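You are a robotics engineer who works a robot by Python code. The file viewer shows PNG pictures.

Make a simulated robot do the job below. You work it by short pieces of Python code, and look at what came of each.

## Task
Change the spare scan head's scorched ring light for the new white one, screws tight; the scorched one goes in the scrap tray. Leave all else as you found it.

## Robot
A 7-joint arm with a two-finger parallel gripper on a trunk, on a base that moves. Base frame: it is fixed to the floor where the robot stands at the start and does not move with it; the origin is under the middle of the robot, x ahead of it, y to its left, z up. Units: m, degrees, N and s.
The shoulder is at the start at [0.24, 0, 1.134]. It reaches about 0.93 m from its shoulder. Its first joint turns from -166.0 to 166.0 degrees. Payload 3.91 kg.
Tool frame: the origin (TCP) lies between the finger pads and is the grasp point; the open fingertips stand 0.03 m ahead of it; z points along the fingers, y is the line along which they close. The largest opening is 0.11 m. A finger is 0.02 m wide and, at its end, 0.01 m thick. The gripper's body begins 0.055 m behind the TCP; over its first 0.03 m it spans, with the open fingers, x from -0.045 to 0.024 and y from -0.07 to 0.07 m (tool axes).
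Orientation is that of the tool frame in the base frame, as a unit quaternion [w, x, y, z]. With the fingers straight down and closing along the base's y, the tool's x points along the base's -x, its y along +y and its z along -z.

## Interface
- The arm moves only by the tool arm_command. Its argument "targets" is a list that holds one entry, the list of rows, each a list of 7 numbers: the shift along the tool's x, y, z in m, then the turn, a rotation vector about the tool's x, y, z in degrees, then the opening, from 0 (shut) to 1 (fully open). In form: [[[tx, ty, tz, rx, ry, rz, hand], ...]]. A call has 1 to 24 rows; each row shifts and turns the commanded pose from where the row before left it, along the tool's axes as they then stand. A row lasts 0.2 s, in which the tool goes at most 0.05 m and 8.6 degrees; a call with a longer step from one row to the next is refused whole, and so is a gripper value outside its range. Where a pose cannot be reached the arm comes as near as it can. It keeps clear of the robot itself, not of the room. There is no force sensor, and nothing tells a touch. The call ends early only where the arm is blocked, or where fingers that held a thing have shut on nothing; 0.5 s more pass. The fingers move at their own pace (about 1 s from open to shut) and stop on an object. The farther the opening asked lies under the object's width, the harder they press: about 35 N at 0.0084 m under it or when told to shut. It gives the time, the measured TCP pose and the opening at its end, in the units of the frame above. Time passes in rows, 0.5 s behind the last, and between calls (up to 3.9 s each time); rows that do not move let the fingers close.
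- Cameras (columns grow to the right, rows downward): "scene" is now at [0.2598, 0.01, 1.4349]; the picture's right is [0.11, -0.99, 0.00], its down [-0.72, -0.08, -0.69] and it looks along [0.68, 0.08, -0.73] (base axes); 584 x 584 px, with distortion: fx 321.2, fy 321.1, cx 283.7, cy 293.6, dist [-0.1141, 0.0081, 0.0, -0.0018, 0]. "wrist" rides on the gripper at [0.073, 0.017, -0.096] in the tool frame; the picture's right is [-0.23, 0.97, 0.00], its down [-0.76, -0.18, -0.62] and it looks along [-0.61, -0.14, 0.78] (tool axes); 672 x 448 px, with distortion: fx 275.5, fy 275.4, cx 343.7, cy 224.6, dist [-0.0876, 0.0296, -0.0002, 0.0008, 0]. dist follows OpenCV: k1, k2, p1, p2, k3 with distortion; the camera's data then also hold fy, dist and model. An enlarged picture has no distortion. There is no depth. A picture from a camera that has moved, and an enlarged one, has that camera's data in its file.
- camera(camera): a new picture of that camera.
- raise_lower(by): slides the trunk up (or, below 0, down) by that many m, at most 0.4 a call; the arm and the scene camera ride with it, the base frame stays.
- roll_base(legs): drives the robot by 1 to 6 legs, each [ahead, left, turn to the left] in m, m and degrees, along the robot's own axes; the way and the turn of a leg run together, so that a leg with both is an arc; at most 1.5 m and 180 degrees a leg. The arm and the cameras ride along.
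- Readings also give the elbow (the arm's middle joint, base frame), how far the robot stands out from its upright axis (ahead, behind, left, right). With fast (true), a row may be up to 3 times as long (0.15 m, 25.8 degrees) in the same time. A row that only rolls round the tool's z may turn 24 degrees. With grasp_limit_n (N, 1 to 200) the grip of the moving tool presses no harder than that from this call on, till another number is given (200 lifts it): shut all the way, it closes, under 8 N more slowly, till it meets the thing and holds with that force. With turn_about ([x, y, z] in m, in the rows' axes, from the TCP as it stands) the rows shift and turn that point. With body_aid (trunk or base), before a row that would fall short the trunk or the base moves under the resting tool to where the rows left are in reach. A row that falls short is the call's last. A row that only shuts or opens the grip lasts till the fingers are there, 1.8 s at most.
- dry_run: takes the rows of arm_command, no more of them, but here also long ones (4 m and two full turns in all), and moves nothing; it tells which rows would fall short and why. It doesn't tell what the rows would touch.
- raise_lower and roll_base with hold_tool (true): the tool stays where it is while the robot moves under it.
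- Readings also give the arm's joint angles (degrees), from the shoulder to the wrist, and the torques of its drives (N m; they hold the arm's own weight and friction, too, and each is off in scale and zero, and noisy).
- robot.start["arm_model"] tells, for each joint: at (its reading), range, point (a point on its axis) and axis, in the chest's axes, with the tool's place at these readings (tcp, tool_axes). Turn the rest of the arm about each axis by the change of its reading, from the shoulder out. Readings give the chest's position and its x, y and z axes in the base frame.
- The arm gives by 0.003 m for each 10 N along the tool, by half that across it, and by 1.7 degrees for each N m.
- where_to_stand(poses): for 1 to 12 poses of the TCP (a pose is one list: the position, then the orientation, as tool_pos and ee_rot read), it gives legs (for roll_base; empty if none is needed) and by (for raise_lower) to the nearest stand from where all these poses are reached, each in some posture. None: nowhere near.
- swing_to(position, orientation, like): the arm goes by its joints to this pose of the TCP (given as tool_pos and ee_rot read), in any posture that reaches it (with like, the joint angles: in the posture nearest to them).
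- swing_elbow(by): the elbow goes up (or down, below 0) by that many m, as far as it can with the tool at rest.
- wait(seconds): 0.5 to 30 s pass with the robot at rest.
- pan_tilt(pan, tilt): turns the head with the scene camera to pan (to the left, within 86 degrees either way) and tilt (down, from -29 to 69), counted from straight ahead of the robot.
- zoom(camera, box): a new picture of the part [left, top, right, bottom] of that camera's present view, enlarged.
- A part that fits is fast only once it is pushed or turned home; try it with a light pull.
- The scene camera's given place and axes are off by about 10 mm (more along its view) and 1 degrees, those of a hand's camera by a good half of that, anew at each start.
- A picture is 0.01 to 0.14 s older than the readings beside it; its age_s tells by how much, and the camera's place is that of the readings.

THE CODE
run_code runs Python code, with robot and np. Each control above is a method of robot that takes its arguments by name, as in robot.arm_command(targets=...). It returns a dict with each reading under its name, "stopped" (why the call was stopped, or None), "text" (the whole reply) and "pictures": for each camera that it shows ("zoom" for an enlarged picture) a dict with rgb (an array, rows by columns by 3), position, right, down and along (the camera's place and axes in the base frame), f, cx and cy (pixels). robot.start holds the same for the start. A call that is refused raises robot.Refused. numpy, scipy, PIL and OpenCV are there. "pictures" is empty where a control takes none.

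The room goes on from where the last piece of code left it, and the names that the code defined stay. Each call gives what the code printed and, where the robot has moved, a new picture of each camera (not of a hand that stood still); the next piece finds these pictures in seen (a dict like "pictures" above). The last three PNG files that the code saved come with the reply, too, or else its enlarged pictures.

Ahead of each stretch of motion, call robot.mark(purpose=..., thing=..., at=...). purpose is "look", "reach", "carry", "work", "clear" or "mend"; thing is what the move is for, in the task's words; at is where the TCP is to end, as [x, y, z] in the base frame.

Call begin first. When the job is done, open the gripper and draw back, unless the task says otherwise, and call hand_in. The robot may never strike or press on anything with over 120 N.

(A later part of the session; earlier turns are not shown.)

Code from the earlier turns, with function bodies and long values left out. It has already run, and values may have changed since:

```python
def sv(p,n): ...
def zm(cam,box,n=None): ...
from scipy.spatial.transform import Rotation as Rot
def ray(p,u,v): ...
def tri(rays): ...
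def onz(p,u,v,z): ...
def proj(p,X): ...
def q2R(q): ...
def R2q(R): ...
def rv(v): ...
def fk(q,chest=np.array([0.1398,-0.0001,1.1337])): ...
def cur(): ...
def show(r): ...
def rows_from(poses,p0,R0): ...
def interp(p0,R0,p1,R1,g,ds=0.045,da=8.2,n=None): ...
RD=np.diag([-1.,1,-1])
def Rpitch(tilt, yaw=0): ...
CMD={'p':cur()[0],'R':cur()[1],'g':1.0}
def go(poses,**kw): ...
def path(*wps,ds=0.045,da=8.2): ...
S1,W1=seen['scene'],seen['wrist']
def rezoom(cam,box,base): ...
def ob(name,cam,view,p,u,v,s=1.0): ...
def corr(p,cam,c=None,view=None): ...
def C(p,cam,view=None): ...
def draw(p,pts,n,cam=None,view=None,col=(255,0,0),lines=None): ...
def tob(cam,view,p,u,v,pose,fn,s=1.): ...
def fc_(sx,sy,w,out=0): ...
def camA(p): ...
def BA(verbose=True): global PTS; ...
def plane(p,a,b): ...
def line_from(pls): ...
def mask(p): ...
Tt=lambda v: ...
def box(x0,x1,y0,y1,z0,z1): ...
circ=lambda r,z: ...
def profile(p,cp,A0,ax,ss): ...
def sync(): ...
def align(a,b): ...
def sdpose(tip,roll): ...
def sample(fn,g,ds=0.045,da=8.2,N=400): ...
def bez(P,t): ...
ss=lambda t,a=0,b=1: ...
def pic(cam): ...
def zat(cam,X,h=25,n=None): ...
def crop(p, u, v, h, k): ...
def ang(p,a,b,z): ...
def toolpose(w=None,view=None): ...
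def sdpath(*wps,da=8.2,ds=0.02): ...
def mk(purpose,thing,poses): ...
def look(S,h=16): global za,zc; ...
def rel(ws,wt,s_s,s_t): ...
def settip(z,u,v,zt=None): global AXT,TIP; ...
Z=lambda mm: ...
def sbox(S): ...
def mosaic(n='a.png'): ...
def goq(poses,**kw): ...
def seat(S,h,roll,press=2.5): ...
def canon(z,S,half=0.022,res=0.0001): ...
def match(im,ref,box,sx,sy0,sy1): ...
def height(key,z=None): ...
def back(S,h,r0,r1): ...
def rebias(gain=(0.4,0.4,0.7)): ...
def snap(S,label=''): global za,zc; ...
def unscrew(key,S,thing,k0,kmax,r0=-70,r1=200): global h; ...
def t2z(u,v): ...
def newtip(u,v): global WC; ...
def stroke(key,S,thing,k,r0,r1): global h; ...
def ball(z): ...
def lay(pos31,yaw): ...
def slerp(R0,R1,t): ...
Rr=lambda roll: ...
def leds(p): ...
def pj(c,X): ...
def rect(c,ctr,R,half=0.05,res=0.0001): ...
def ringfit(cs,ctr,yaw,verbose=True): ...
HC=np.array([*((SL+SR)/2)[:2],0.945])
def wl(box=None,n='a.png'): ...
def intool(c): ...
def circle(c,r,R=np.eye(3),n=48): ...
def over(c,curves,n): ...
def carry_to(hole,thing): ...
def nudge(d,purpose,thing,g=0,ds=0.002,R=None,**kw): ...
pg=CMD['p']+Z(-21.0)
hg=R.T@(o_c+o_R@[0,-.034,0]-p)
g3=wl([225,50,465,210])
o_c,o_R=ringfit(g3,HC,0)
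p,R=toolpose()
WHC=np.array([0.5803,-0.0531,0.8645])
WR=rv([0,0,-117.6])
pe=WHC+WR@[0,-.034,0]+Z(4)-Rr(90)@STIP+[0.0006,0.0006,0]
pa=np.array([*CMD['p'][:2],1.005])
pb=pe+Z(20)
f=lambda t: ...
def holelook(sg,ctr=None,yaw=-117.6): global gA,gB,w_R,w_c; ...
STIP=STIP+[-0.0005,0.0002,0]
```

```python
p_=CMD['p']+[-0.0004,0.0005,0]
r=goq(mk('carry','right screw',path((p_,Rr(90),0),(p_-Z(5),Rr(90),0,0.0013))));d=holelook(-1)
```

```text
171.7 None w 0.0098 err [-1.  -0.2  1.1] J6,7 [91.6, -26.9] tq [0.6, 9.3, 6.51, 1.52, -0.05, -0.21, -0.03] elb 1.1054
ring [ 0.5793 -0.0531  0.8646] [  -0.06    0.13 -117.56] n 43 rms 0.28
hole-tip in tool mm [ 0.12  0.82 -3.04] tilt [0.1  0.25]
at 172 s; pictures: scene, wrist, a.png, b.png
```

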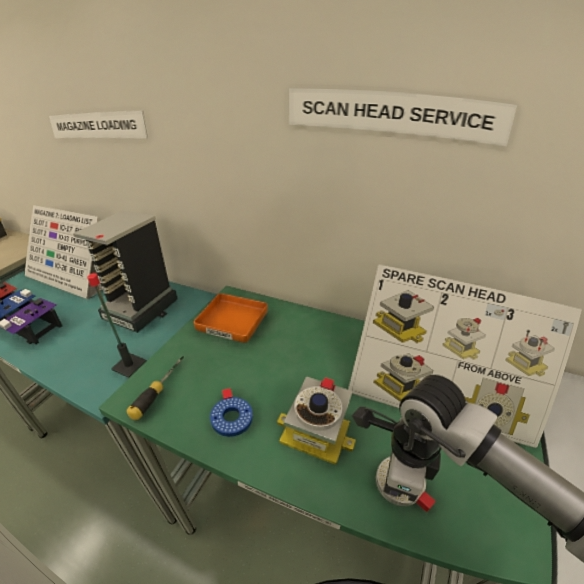

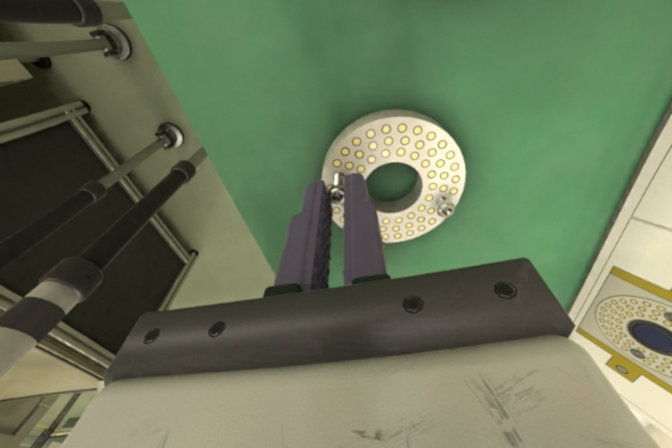

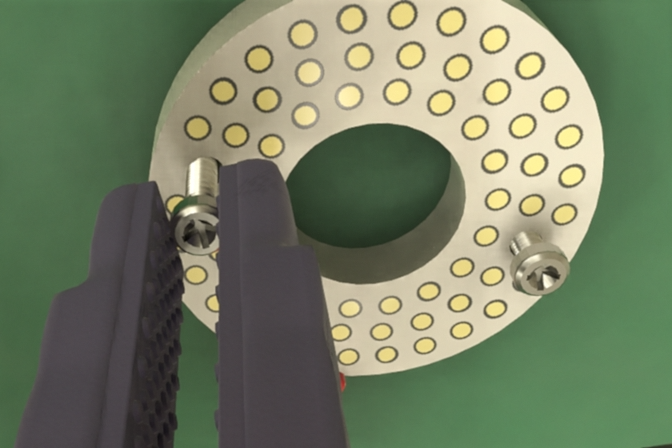

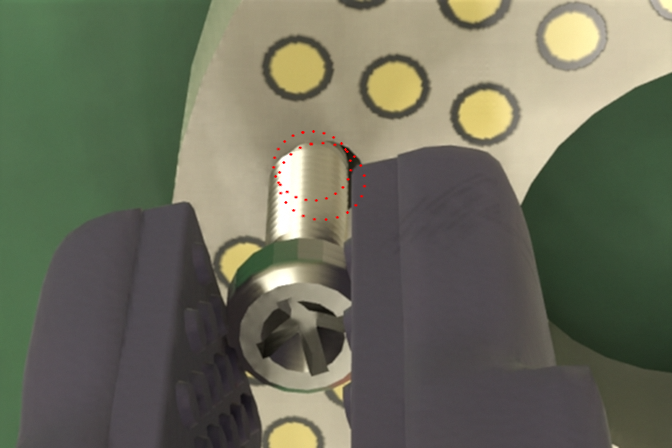

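```python
p_=CMD['p']+[0.0006,0,-0.0015]
r=goq(mk('carry','right screw',path((p_,Rr(90),0),(p_-Z(8.5),Rr(90),0,0.0022))));d=holelook(-1)
```

```text
173.1 None w 0.0098 err [ 0.2 -0.8  2.4] J6,7 [90.9, -27.1] tq [0.58, 9.36, 5.89, 1.9, 0.13, -0.15, 0.01] elb 1.1031
ring [ 0.5795 -0.0519  0.8646] [  -0.01   -0.   -117.5 ] n 39 rms 0.18
hole-tip in tool mm [  0.23  -0.4  -12.98] tilt [0.12 0.14]
at 173 s; pictures: scene, wrist, a.png, b.png
```

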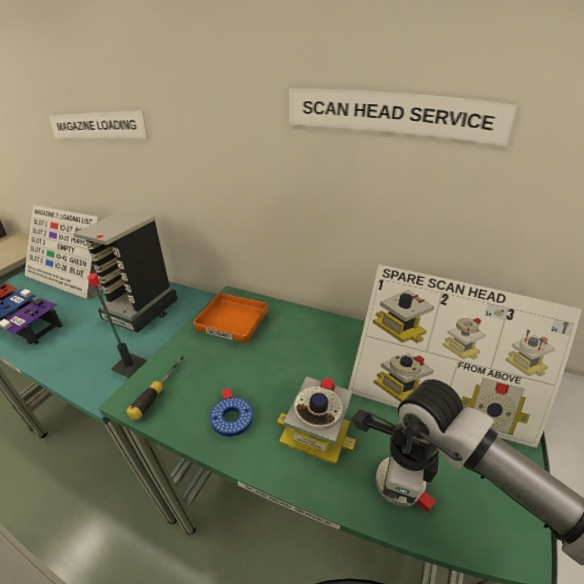

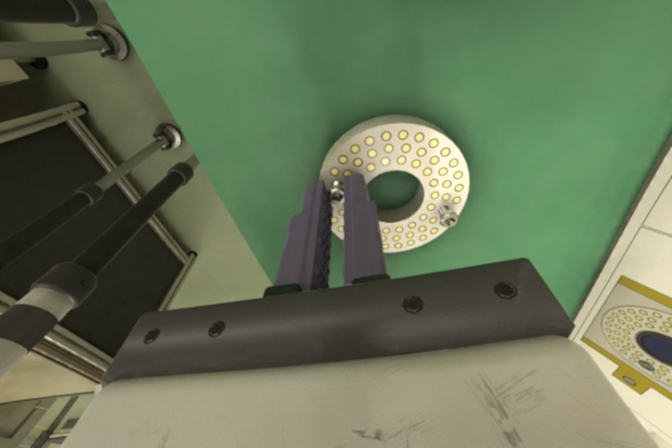

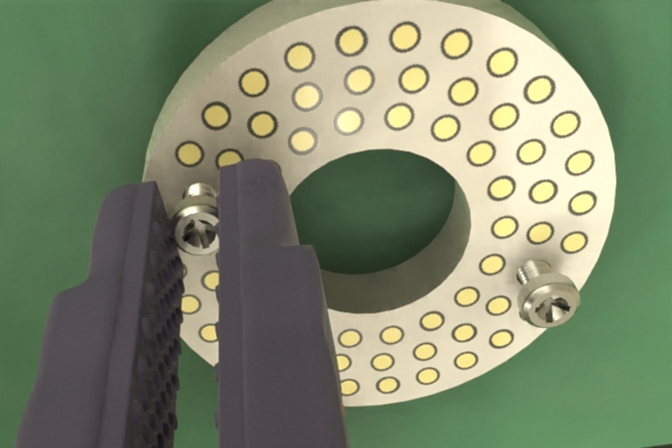

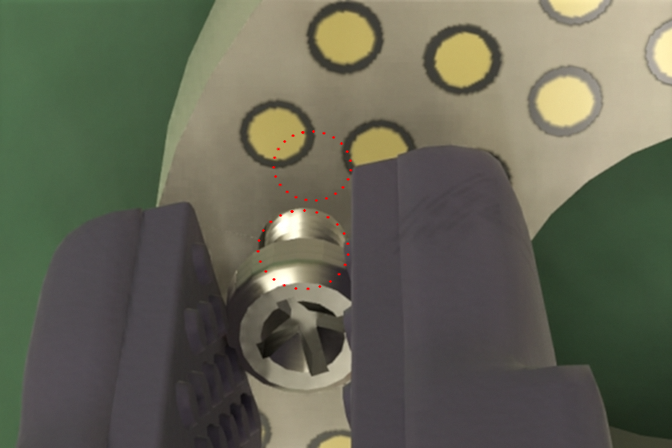

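```python
p_=CMD['p']
r=goq(mk('clear','right screw',[(p_,Rr(90),0.22)]+path((p_+Z(25),Rr(90),0.22,0.013))))
HC=np.array([0.6172,0.1293,0.9462])
pe=np.array([HC[0],HC[1]-0.0006,0.99]);p1=CMD['p']
f=lambda t:(bez([p1,p1+Z(150),pe+[0,0,0.09],pe],t),Rr(90*(1-ss(t,0.05,0.9))))
poses=sample(f,1.0,ds=0.035);print(np.array([p for p,_,_ in poses]))
r=go(mk('reach','scorched ring light',poses))
g5=wl([215,115,470,285]);o_c,o_R=ringfit(g5,HC,0);p,R=toolpose();print('ring in tool',R.T@(o_c-p))
```

```text
174.5 None w 0.024 err [-2.7 -0.4  0.7] J6,7 [92.9, -26.7] tq [0.54, 9.47, 6.25, 1.29, 0.08, -0.09, -0.02] elb 1.1123
[[ 0.5508 -0.0329  0.9569]
 [ 0.5547 -0.0232  0.9881]
 [ 0.5601 -0.0102  1.0102]
 [ 0.5652  0.0021  1.0237]
 [ 0.5701  0.0142  1.0332]
 [ 0.575   0.0261  1.04  ]
 [ 0.5799  0.0381  1.0448]
 [ 0.5849  0.0501  1.0477]
 [ 0.5899  0.0624  1.049 ]
 [ 0.5951  0.075   1.0484]
 [ 0.6005  0.0881  1.0456]
 [ 0.6064  0.1025  1.0391]
 [ 0.6138  0.1204  1.0213]
 [ 0.6172  0.1287  0.99  ]]
stopped None; clock 177.8; tool_pos [0.6158, 0.1277, 0.9907]; ee_rot [0.0, -0.001, 1.0, -0.001]; width 0.1094; joint angles [43.2, 94.1, -82.2, 123.5, -82.3, 94.4, -99.3]; joint torques [-0.1, 11.23, 7.45, -0.16, 0.09, -0.07, -0.04]; elbow [0.5265, -0.2179, 1.1619]; chest position [0.1404, 0.0009, 1.1333]; 
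err mm [-1.4 -1.   0.7] deg [-0.1146  0.      0.1146]
ring [0.6174 0.1306 0.9461] [-0.05 -0.07 -0.14] n 27 rms 0.1
ring in tool [0.0004 0.0023 0.0426]
at 178 s; pictures: scene, wrist, a.png
```

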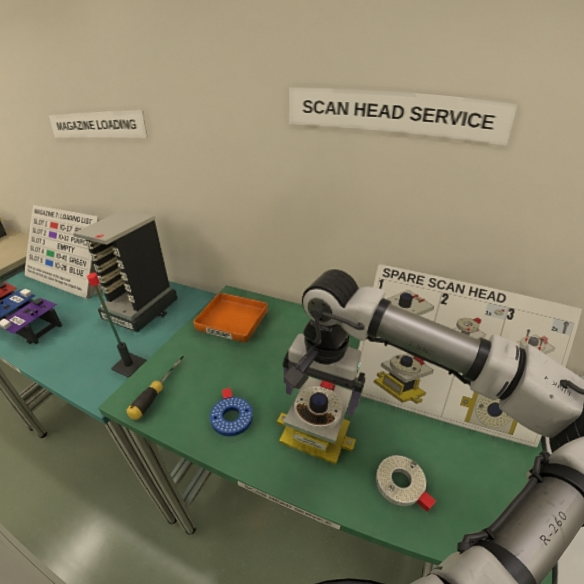

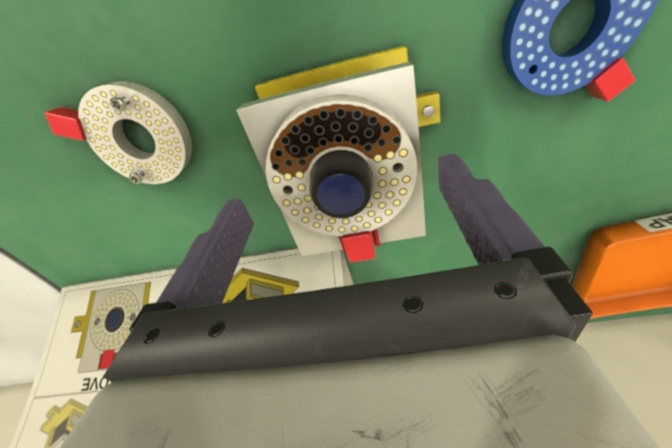

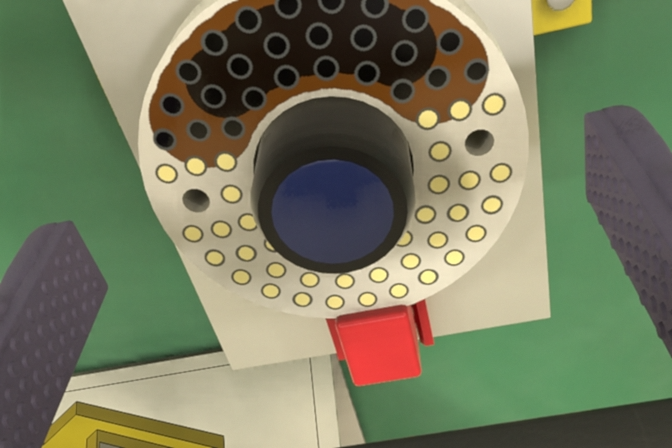

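```python
g5a=wl([210,50,450,210],'b.png');g5ring=(o_c.copy(),o_R.copy())
pg=CMD['p']+[0,0.0015,-0.024]
r=go(mk('reach','scorched ring light',path((pg+Z(4),RD,0.93,0.01),(pg,RD,0.93,0.002))+[(pg,RD,0.93),(pg,RD,0.0)]),grasp_limit_n=25)
g6=wl([215,130,470,300]);o_c,o_R=ringfit(g6,HC,0);p,R=toolpose();print('ring in tool',R.T@(o_c-p));g6ring=(o_c.copy(),o_R.copy())
g6a=wl([200,70,450,236],'b.png');PG_ring=pg.copy()
```

```text
stopped None; clock 180.4; tool_pos [0.6175, 0.1296, 0.9658]; ee_rot [-0.001, -0.002, 1.0, -0.001]; width 0.0895; joint angles [43.0, 92.6, -85.2, 124.0, -85.1, 92.7, -99.0]; joint torques [0.14, 11.34, 7.82, 0.2, 0.12, -0.05, 0.0]; elbow [0.5273, -0.2196, 1.1536]; chest position [0.1406, 0.001, 1.1332]; 
err mm [ 0.3 -0.6 -0.2] deg [-0.1146  0.1146  0.2292]
ring [0.6171 0.1303 0.9468] [-0.07 -0.01 -0.12] n 21 rms 0.14
ring in tool [-0.0005  0.0005  0.0194]
at 180 s; pictures: scene, wrist, a.png, b.png
```

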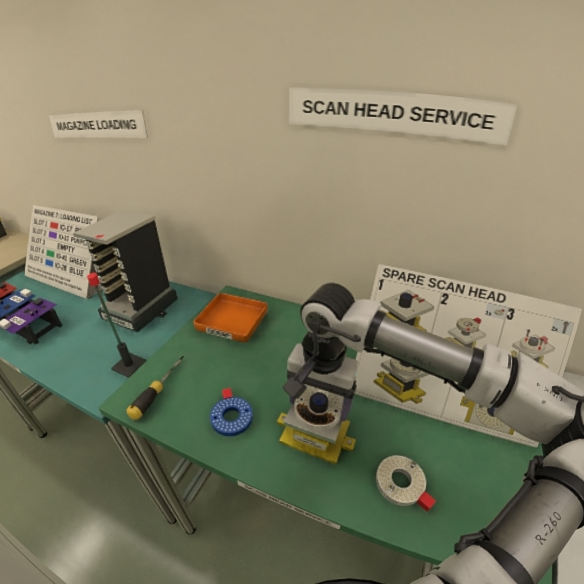

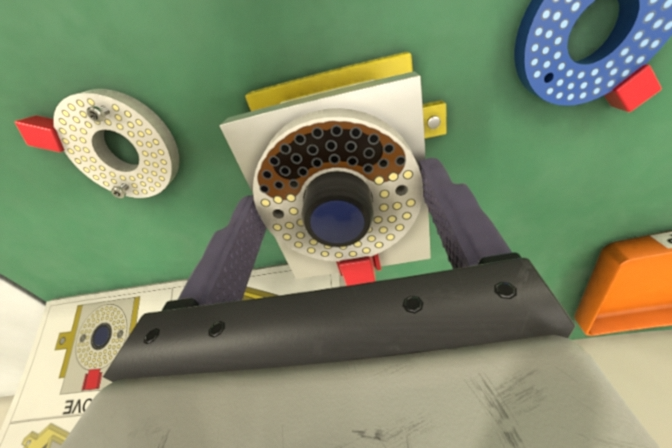

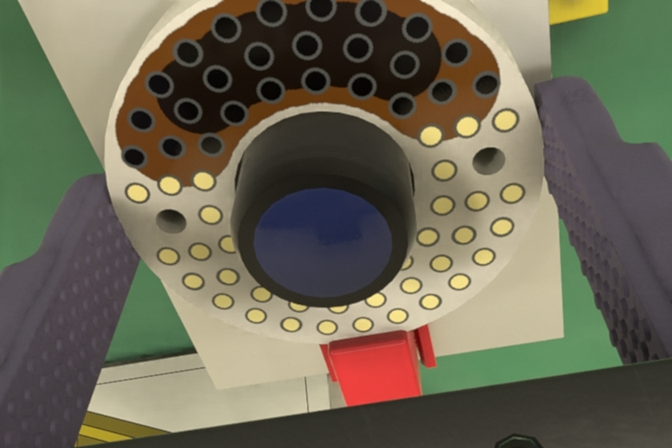

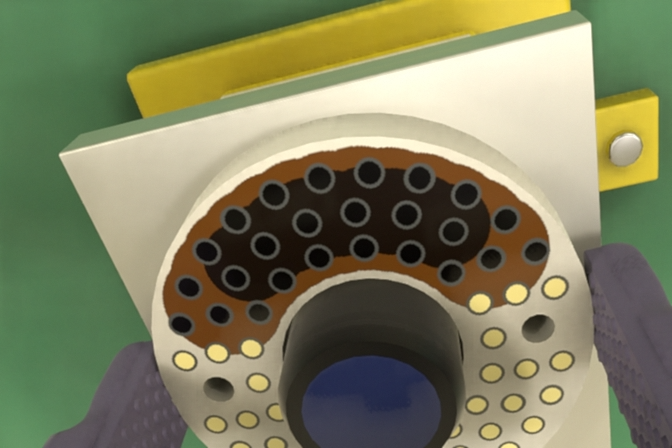

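```python
r=go(mk('carry','scorched ring light',path((pg+Z(8),RD,0,0.002))))
g7=wl([200,60,485,290])
```

```text
stopped None; clock 181.8; tool_pos [0.6164, 0.1305, 0.9764]; ee_rot [-0.001, -0.002, 1.0, -0.001]; width 0.0895; joint angles [42.8, 93.3, -84.1, 123.7, -84.0, 93.3, -99.0]; joint torques [1.12, 10.97, 8.09, 0.07, -0.07, -0.14, -0.06]; elbow [0.5282, -0.2158, 1.1582]; chest position [0.1406, 0.001, 1.1332]; 
err mm [-0.8  0.3  2.4] deg [-0.1146  0.1146  0.2292]
at 182 s; pictures: scene, wrist, a.png
```

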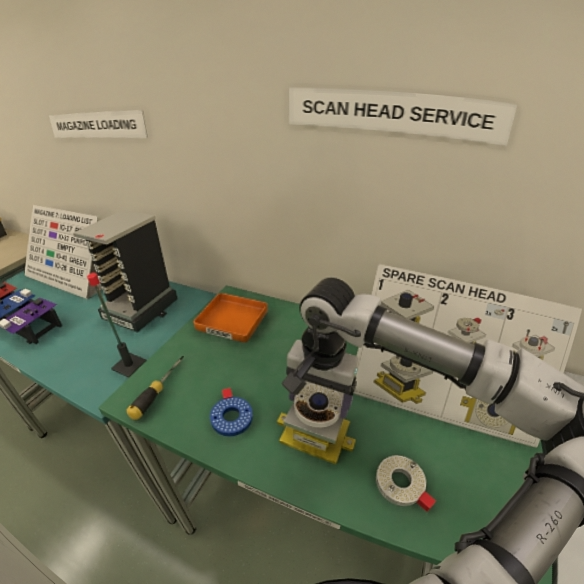

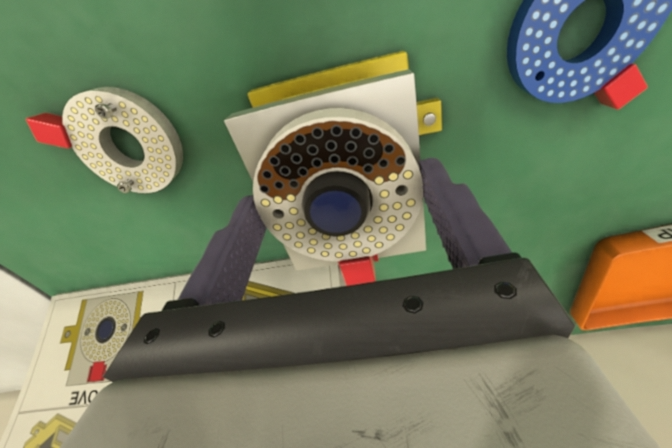

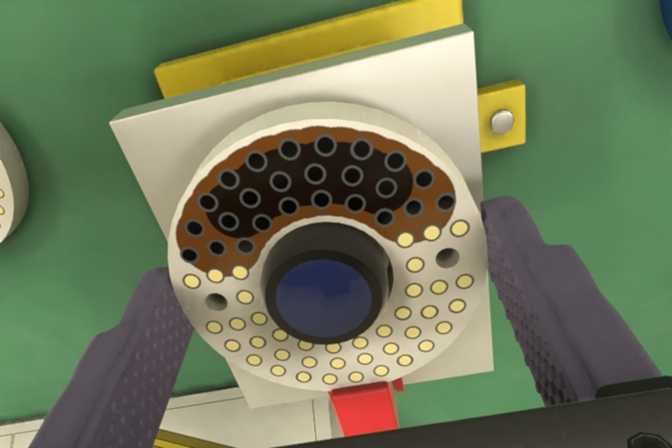

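```python
ts=C(zm('scene',[185,275,280,370],'a.png'),'s')
w1t=C(rezoom('wrist',[230,140,480,300],W1),'w','W1')
for z in(0.875,0.88): print([onz(w1t,*q,z) for q in((226,303),(449,256),(480,305),(299,342))])
```

```text
[array([0.8093, 0.3874, 0.875 ]), array([0.8042, 0.5554, 0.875 ]), array([0.9491, 0.5668, 0.875 ]), array([0.9629, 0.3974, 0.875 ])]
[array([0.7945, 0.3931, 0.88  ]), array([0.7895, 0.5561, 0.88  ]), array([0.9301, 0.5671, 0.88  ]), array([0.9434, 0.4029, 0.88  ])]
at 182 s; pictures: a.png
```

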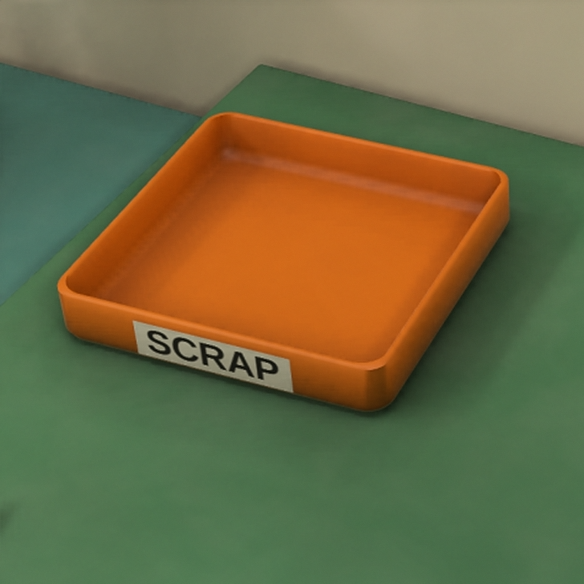

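```python
cn=np.array([onz(ts,*q,0.88) for q in((52,289),(381,373),(513,171),(214,109))]);print(cn,cn.mean(0))
print(onz(ts,215,372,0.85),onz(ts,215,331,0.88))
TC=cn.mean(0)
for x in (0.86,0.85):
    pt=np.array([x,TC[1]-0.005,0.888])
    print(np.linalg.norm(pt+Z(205)-[0.24,0,1.134]),robot.dry_run(targets=[rows_from([(pg+Z(55),RD,0),(pt+Z(80),RD,0),(pt,RD,0)],CMD['p'],CMD['R'])])['text'])
```

```text
[[0.7828 0.5544 0.88  ]
 [0.7934 0.3864 0.88  ]
 [0.9509 0.3985 0.88  ]
 [0.9377 0.5667 0.88  ]] [0.8662 0.4765 0.88  ]
[0.7915 0.4751 0.85  ] [0.788  0.4687 0.88  ]
0.7800030000847056 would fall short: row 2, 3 (row 2: the arm is stretched; short by 0.059 m and 0.0 degrees; no clear posture reaches the last pose from here; it does with the base 0.2 m ahead and 0.0 to the left; with body_aid the robot looks for a place from which the rows are in reach)
0.7720781567569058 would fall short: row 2, 3 (row 2: the arm is stretched; short by 0.05 m and 0.0 degrees; no clear posture reaches the last pose from here; it does with the base 0.071 m ahead and 0.071 to the left; it does with the tool turned by [21.0, -21.0, 0.0] degrees about the base axes; with body_aid the robot looks for a place from which the rows are in reach)
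at 182 s; pictures: scene, wrist
```

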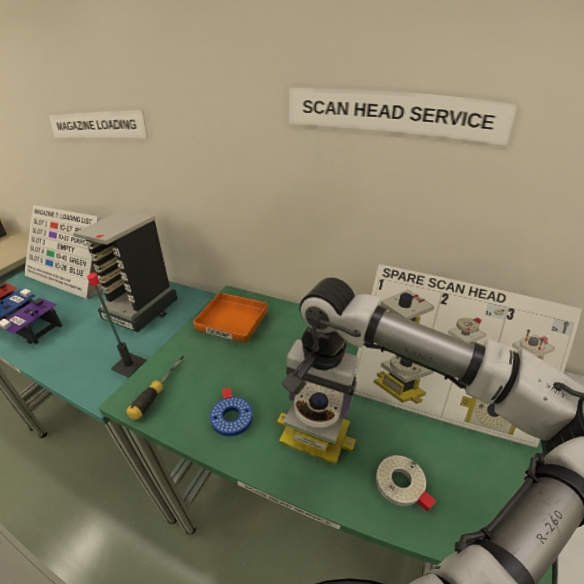

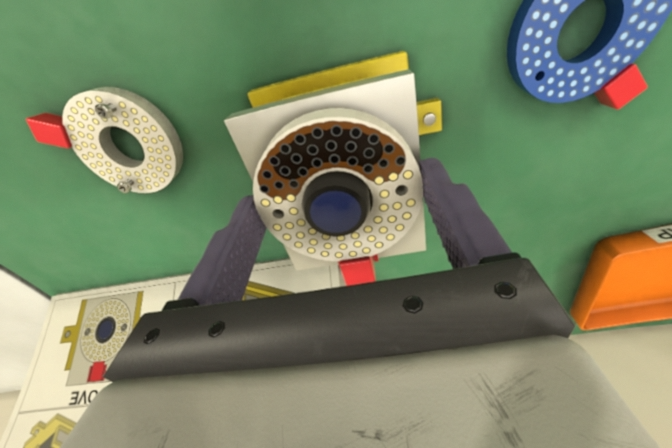

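```python
RT=Rpitch(76,36);RC=np.array([-0.0005,0.0005,0.0264]);tc=np.array([0.848,0.462,0.873]);pt=tc-RT@RC
p1=pg+Z(44);p2=pt+Z(45)
f=lambda t:(bez([p1,p1+[0,0.02,0.03],p2+[-0.06,-0.06,0.08],p2],t),slerp(RD,RT,ss(t,0.15,0.9)))
poses=path((pg+Z(36),RD,0,0.007),(p1,RD,0))+sample(f,0,ds=0.04)+interp(p2,RT,pt+Z(12),RT,0,ds=0.012)
print(len(poses),robot.dry_run(targets=[rows_from(poses+[(pt-Z(12),RT,0)],CMD['p'],CMD['R'])])['text'])
```

```text
20 every row is in reach
at 182 s; pictures: scene, wrist
```

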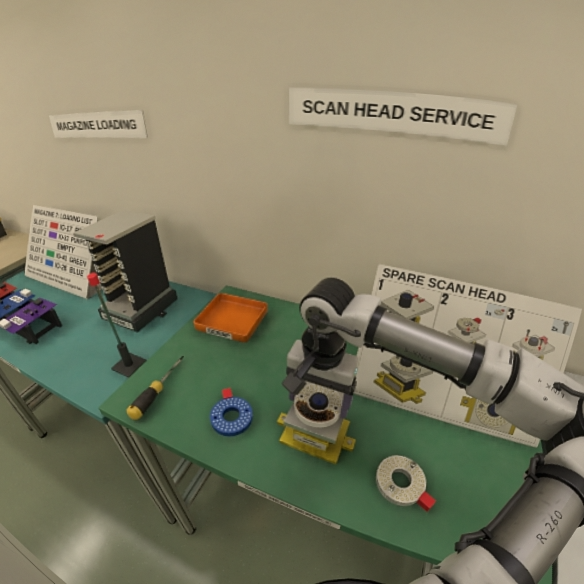

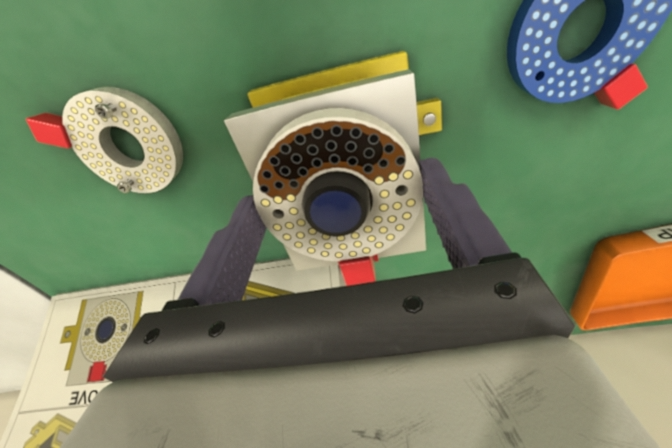

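```python
poses=path((pg+Z(36),RD,0,0.007),(p1,RD,0))+sample(f,0,ds=0.04)+interp(p2,RT,pt+Z(31),RT,0,ds=0.008)
r=go(mk('carry','scorched ring light',poses))
pls_=C(zm('scene',[283,367,358,442],'a.png'),'s');ts=zm('scene',[175,255,290,370],'b.png')
```

```text
stopped None; clock 186.0; tool_pos [0.843, 0.4591, 0.9297]; ee_rot [0.114, -0.309, 0.943, 0.04]; width 0.0895; joint angles [-19.7, 89.6, -89.6, 35.2, -94.9, 76.6, -160.9]; joint torques [1.07, 22.41, 5.16, 1.16, 0.0, -0.5, -0.04]; elbow [0.5687, 0.1525, 1.1308]; chest position [0.1408, 0.0013, 1.1332]; 
err mm [0.2656 1.5437 0.2052] deg [0.1601 0.2657 0.3207]
at 186 s; pictures: scene, wrist, a.png, b.png
```

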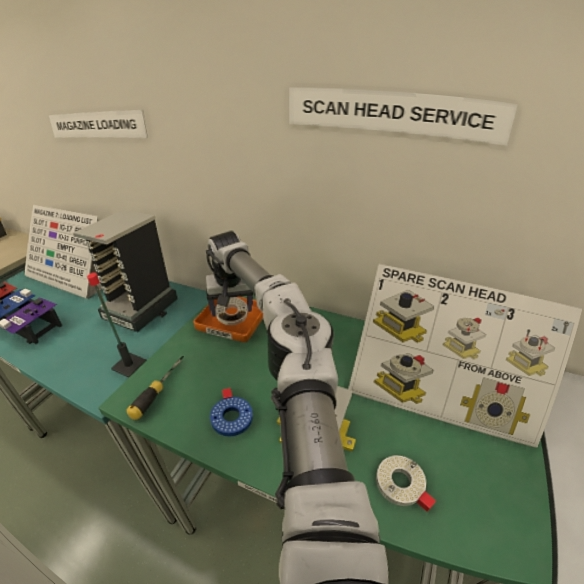

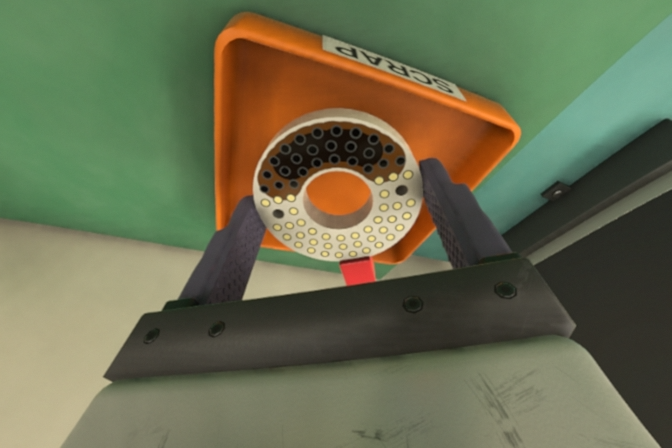

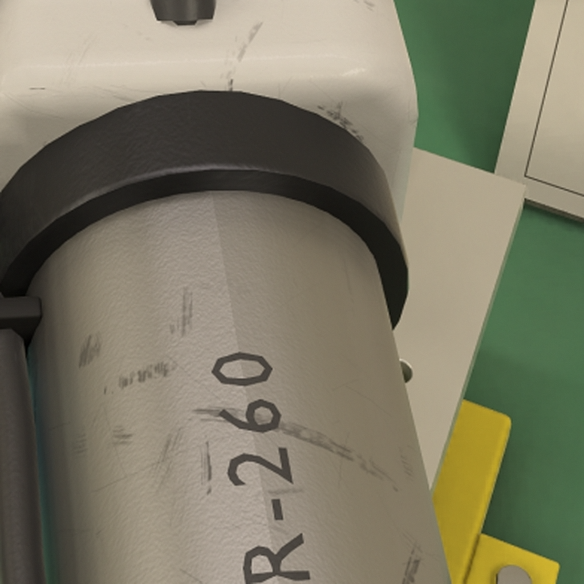

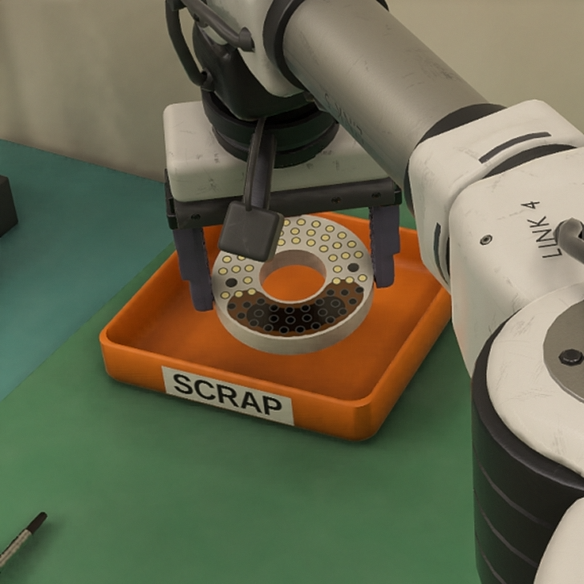

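```python
w=C(seen['wrist'],'w');cts=C(ts,'s')
print(tri([ray(w,226,32),ray(cts,366,403)]),tri([ray(w,519,131),ray(cts,101,340)]))
a_,b_,c_,d_=[onz(w,*q,0.88) for q in((260,41),(490,121),(222,70),(223,210))];print(a_,b_,c_,d_)
n1=np.cross(b_-a_,[0,0,1]);n1/=np.linalg.norm(n1);n2=np.cross([0,0,1],d_-c_);n2/=np.linalg.norm(n2);print(n1,n2)
print('ring',n1@(tc-a_)-.045,n2@(tc-c_)-.045)
F=np.array([pt-Z(12)+RT@[x,y,z] for x in(-.01,.01) for y in(-.064,.064) for z in(0,.03)]);print('fingers',((F-a_)@n1).min(),((F-c_)@n2).min())
```

```text
(array([0.7987, 0.3915, 0.8769]), [0.0017054312651898886, 0.0017054312651899432]) (array([0.7831, 0.5502, 0.8813]), [0.00028478825843678555, 0.00028478825843664796])
[0.7943 0.4069 0.88  ] [0.7857 0.5304 0.88  ] [0.8123 0.3931 0.88  ] [0.9116 0.402  0.88  ]
[ 0.9976  0.0699 -0.    ] [-0.0897  0.996   0.    ]
ring 0.0123852535904906 0.020425594145416434
fingers 0.00968575369803509 0.0015523404161399716
at 186 s; pictures: none, as the robot has not moved
```

```python
pt2=pt+[-0.001,0.007,0]
r=goq(mk('carry','scorched ring light',path((pt2+Z(20),RT,0,0.012),(pt2+Z(4),RT,0,0.008),(pt2-Z(2),RT,0,0.003))))
pt3=pt2+[0.002,0.0015,-0.0105]
r=goq(mk('carry','scorched ring light',path((pt3,RT,0,0.002))),grasp_limit_n=8)
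a=zm('scene',[185,275,280,370],'a.png')
```

```text
188.0 None w 0.0895 err [-0.8 -0.4  2. ] J6,7 [74.0, -161.6] tq [0.64, 22.29, 4.58, 1.3, -0.04, -0.46, -0.03] elb 1.1137
189.2 None w 0.09 err [-1.   0.3  0.5] J6,7 [73.3, -163.2] tq [0.34, 22.33, 4.19, 1.23, -0.07, -0.55, -0.02] elb 1.1112
at 189 s; pictures: scene, wrist, a.png
```

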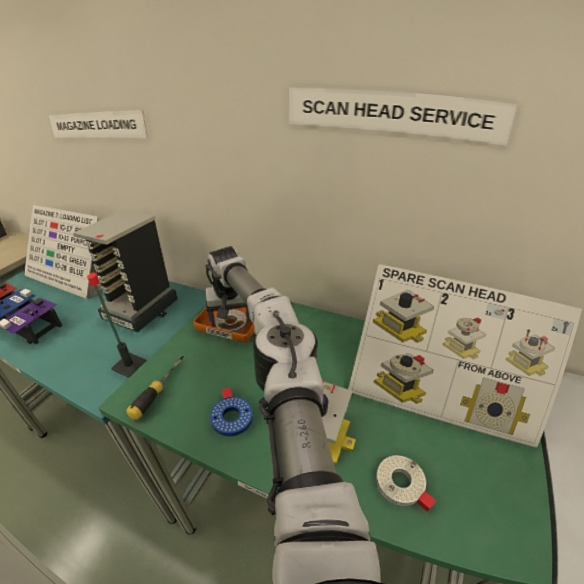

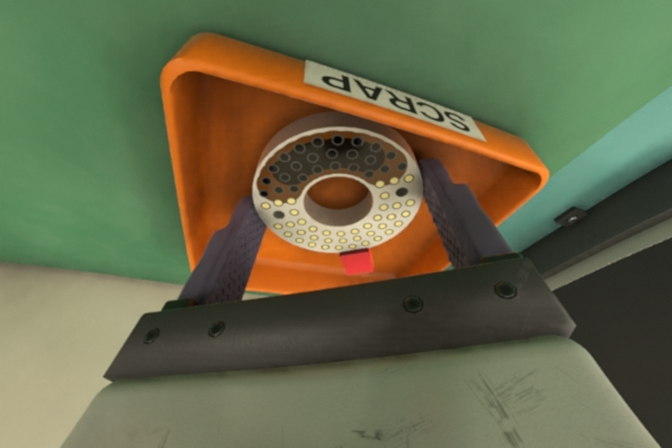

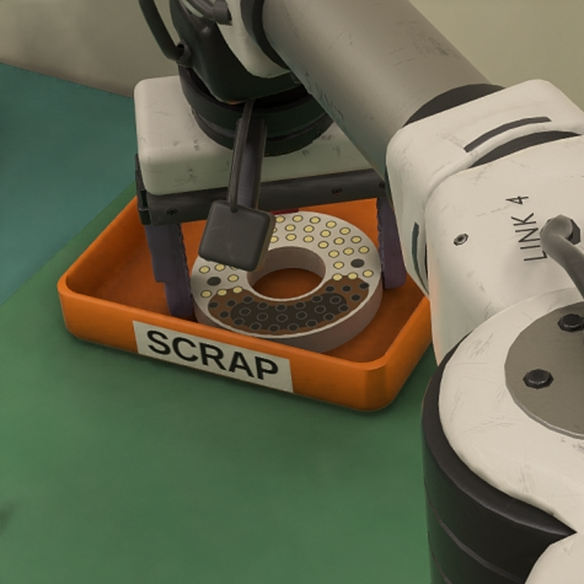

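```python
r=goq(mk('clear','scorched ring light',[(pt3,RT,0.9)]+path((pt3+Z(45),RT,0.9,0.015))))
WHC=np.array([0.5796,-0.0522,0.8646]);RW=Rr(117.5)
p1=CMD['p'];pe=np.array([WHC[0]+0.0003,WHC[1]+0.0005,0.91])
f=lambda t:(bez([p1,p1+[-0.04,-0.03,0.13],[0.60,0.25,1.08],pe+[0,-0.03,0.2],pe],t),slerp(RT,RW,ss(t,0.02,0.95)))
poses=sample(f,1.0,ds=0.045);print(np.array([p for p,_,_ in poses]))
print(robot.dry_run(targets=[rows_from(poses[:24],CMD['p'],CMD['R'])])['text'])
```

```text
191.0 None w 0.0989 err [-0.3  0.   1.4] J6,7 [76.8, -162.9] tq [0.37, 21.32, 4.03, 0.72, -0.08, -0.39, -0.03] elb 1.1305
[[ 0.826   0.4511  0.9695]
 [ 0.8022  0.4275  0.9971]
 [ 0.7801  0.4026  1.0152]
 [ 0.761   0.3788  1.0277]
 [ 0.7437  0.3553  1.0371]
 [ 0.7278  0.3318  1.0445]
 [ 0.7128  0.3082  1.0505]
 [ 0.6988  0.2844  1.0552]
 [ 0.6856  0.2604  1.0589]
 [ 0.6731  0.236   1.0615]
 [ 0.6613  0.2113  1.0633]
 [ 0.6501  0.1863  1.0641]
 [ 0.6396  0.1609  1.0638]
 [ 0.6297  0.135   1.0623]
 [ 0.6203  0.1085  1.0595]
 [ 0.6116  0.0815  1.055 ]
 [ 0.6034  0.0538  1.0482]
 [ 0.5959  0.0252  1.038 ]
 [ 0.5891 -0.0047  1.0218]
 [ 0.5833 -0.0347  0.9931]
 [ 0.5805 -0.0515  0.9534]
 [ 0.5799 -0.0517  0.91  ]]
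every row is in reach
at 191 s; pictures: scene, wrist
```

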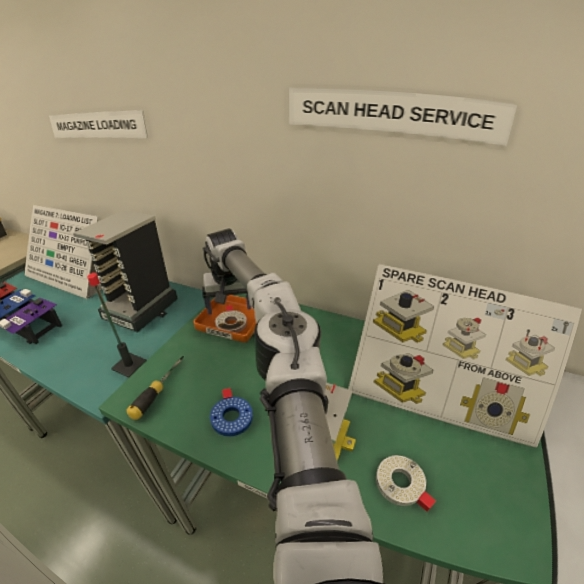

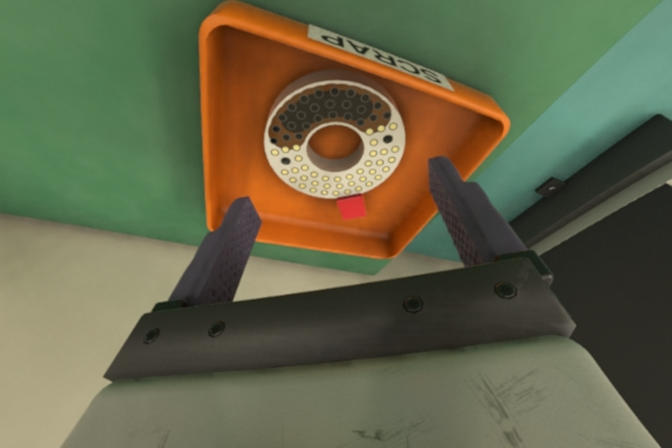

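```python
poses=poses[:-1]+[(pe+Z(15),RW,1.0),(pe,RW,1.0)]
r=go(mk('reach','new white ring light',poses))
g8=wl([215,85,470,255]);w_c,w_R=ringfit(g8,WHC,-117.5);p,R=toolpose();rt=R.T@(w_c-p);print('ring in tool',rt,np.degrees(Rot.from_matrix(RD@R.T@w_R).as_rotvec()))
pls_=C(zm('scene',[283,367,358,442],'b.png'),'s')
```

```text
stopped None; clock 196.0; tool_pos [0.5794, -0.0515, 0.9111]; ee_rot [0.0, 0.854, 0.521, 0.0]; width 0.1099; joint angles [76.0, 87.9, -92.3, 134.5, -93.1, 89.8, -4.2]; joint torques [0.62, 9.98, 6.99, 1.62, -0.04, -0.12, 0.0]; elbow [0.3601, -0.3426, 1.1197]; chest position [0.1406, 0.001, 1.1336]; 
err mm [-0.5  0.2  1.1] deg [0.     0.     0.2722]
ring [ 0.5793 -0.0529  0.8651] [   0.02    0.01 -117.64] n 55 rms 0.13
ring in tool [-0.      0.0013  0.0456] [-0.029   0.0404 -0.3226]
at 196 s; pictures: scene, wrist, a.png, b.png
```

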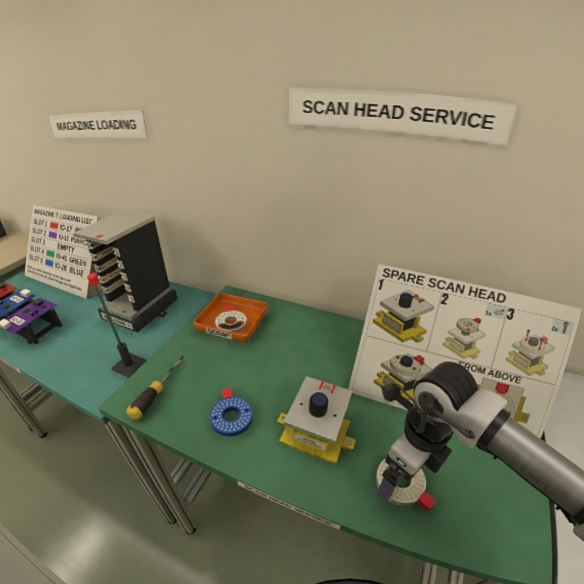

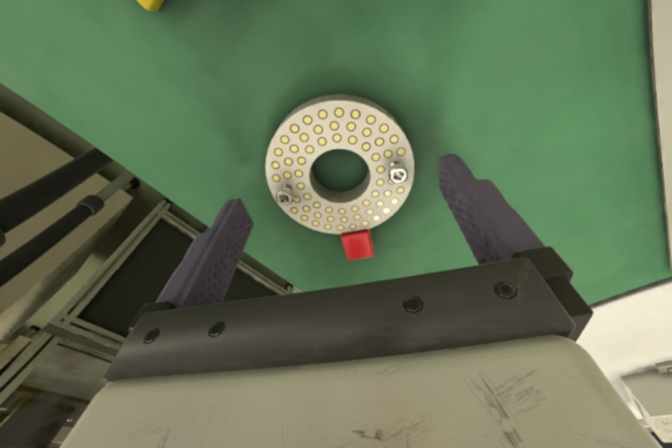

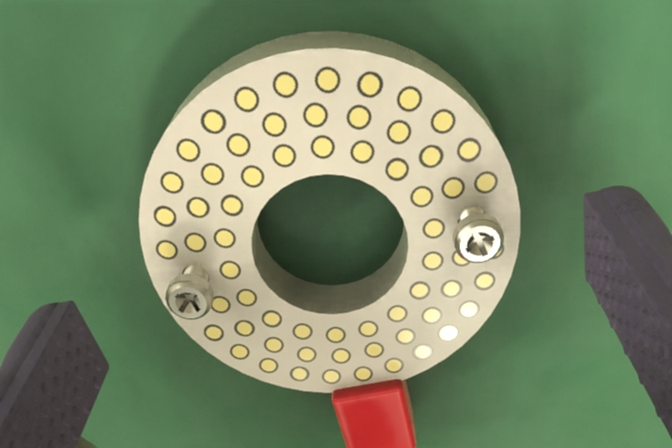

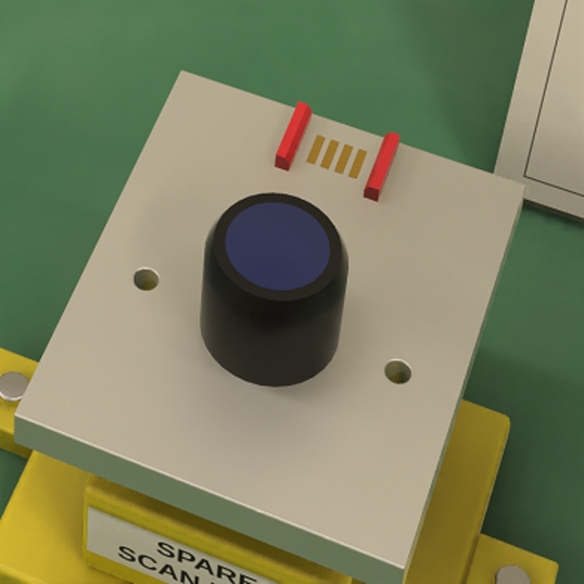

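```python
Q=np.array([onz(pls_,*q,0.9315) for q in((13,415),(181,70),(526,186),(406,572),(146,279),(398,371))]);print((Q-Q[4:].mean(0))*1000,Q[4:].mean(0))
print('lens base',ang(pls_,(200,322),(341,332),.9315),'guides',ang(pls_,(287,170),(364,197),.9315))
pg=CMD['p']+RW@(rt-np.array([-0.0005,0.0006,0.019]))
r=go(mk('reach','new white ring light',path((pg+Z(4),RW,0.93,0.01),(pg,RW,0.93,0.002))+[(pg,RW,0.93),(pg,RW,0.0)]),grasp_limit_n=30)
g8=wl([215,105,470,275]);w_c,w_R=ringfit(g8,WHC,-117.5);p,R=toolpose();rt=R.T@(w_c-p);print('ring in tool',rt,np.degrees(Rot.from_matrix(RD@R.T@w_R).as_rotvec()))
```

```text
[[-50.0753  50.1329   0.    ]
 [ 69.2701  49.8626   0.    ]
 [ 68.9146 -50.1778   0.    ]
 [-50.5361 -50.4227   0.    ]
 [ -0.0399  34.0052   0.    ]
 [  0.0399 -34.0052   0.    ]] [0.617  0.1289 0.9315]
lens base (108.9, 36.07) guides (89.5, 21.92)
stopped None; clock 198.5; tool_pos [0.5811, -0.0531, 0.8861]; ee_rot [-0.001, 0.854, 0.521, -0.001]; width 0.0894; joint angles [75.9, 86.5, -96.2, 133.8, -96.8, 87.9, -4.5]; joint torques [0.49, 9.94, 7.19, 1.86, 0.03, -0.13, -0.02]; elbow [0.3618, -0.3424, 1.1078]; chest position [0.1406, 0.001, 1.1335]; 
err mm [ 0.3784 -1.5263  2.6515] deg [0.0385 0.1574 0.2722]
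ring [ 0.5807 -0.0523  0.8653] [   0.07    0.08 -117.75] n 42 rms 0.14
ring in tool [-0.0001  0.0006  0.0201] [-0.0079  0.0382 -0.4439]
at 199 s; pictures: scene, wrist, a.png
```

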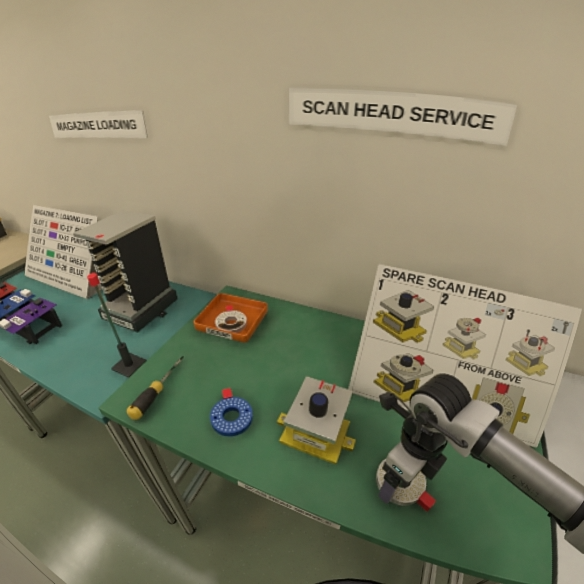

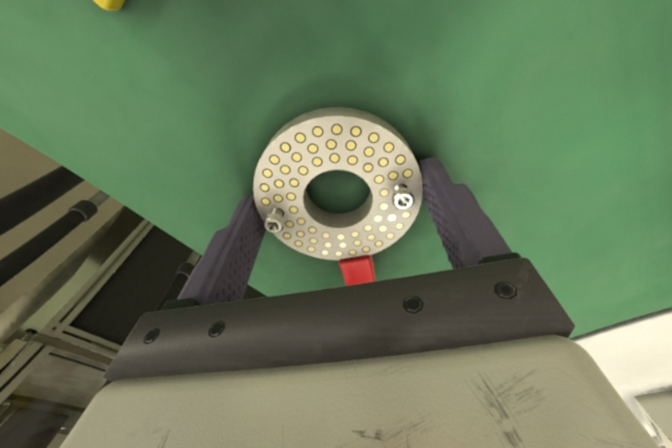

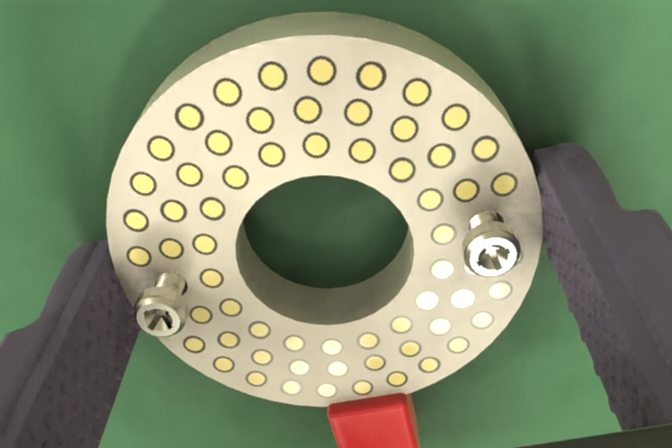

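```python
p1=pg+Z(40);pe=np.array([PG_ring[0]+0.0004,PG_ring[1]-0.0001,1.0]);p2=pe+Z(18)
f=lambda t:(bez([p1,p1+Z(130),p2+[0,-0.06,0.03],p2+Z(25),p2],t),Rr(117.5+(-0.15-117.5)*ss(t,0.0,0.92)))
poses=path((pg+Z(10),RW,0,0.005),(p1,RW,0,0.015))+sample(f,0,ds=0.03)+interp(p2,Rr(-0.15),pe,Rr(-0.15),0,ds=0.009);print(np.array([p for p,_,_ in poses]))
```

```text
[[ 0.5807 -0.0516  0.8868]
 [ 0.5807 -0.0516  0.8901]
 [ 0.5807 -0.0516  0.8934]
 [ 0.5807 -0.0516  0.9034]
 [ 0.5807 -0.0516  0.9134]
 [ 0.5807 -0.0516  0.9234]
 [ 0.5815 -0.0489  0.9529]
 [ 0.5842 -0.0397  0.9808]
 [ 0.5878 -0.0266  1.0007]
 [ 0.5911 -0.0137  1.013 ]
 [ 0.5943 -0.0012  1.0215]
 [ 0.5973  0.0111  1.0277]
 [ 0.6001  0.0232  1.0323]
 [ 0.6028  0.0351  1.0356]
 [ 0.6052  0.0468  1.0379]
 [ 0.6076  0.0583  1.0393]
 [ 0.6097  0.0698  1.04  ]
 [ 0.6117  0.0811  1.0399]
 [ 0.6135  0.0924  1.0391]
 [ 0.6152  0.1039  1.0372]
 [ 0.6166  0.116   1.0336]
 [ 0.6176  0.1301  1.018 ]
 [ 0.6176  0.1301  1.012 ]
 [ 0.6176  0.1301  1.006 ]
 [ 0.6176  0.1301  1.    ]]
at 199 s; pictures: none, as the robot has not moved
```

```python
poses=poses[:3]+poses[4:]
r=go(mk('carry','new white ring light',poses))
g9=wl([200,50,485,280]);w_c,w_R=ringfit(g9,CMD['p']-Z(20),0);p,R=toolpose();print('ring in tool',R.T@(w_c-p))
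g9s=C(zm('scene',[278,357,363,442],'b.png'),'s')
```

```text
stopped None; clock 203.9; tool_pos [0.617, 0.1304, 0.9999]; ee_rot [-0.003, -0.003, 1.0, 0.001]; width 0.0893; joint angles [42.9, 95.0, -81.2, 122.8, -80.7, 94.5, -99.7]; joint torques [0.39, 11.24, 8.39, -0.39, 0.03, -0.09, -0.06]; elbow [0.5232, -0.2156, 1.1687]; chest position [0.1408, -0.0002, 1.1345]; 
err mm [-0.6  0.3 -0.1] deg [0.1141 0.3439 0.1938]
ring [0.617  0.1303 0.9789] [ 0.09  0.34 -0.07] n 61 rms 0.12
ring in tool [-0.0001  0.0005  0.0201]
at 204 s; pictures: scene, wrist, a.png, b.png
```

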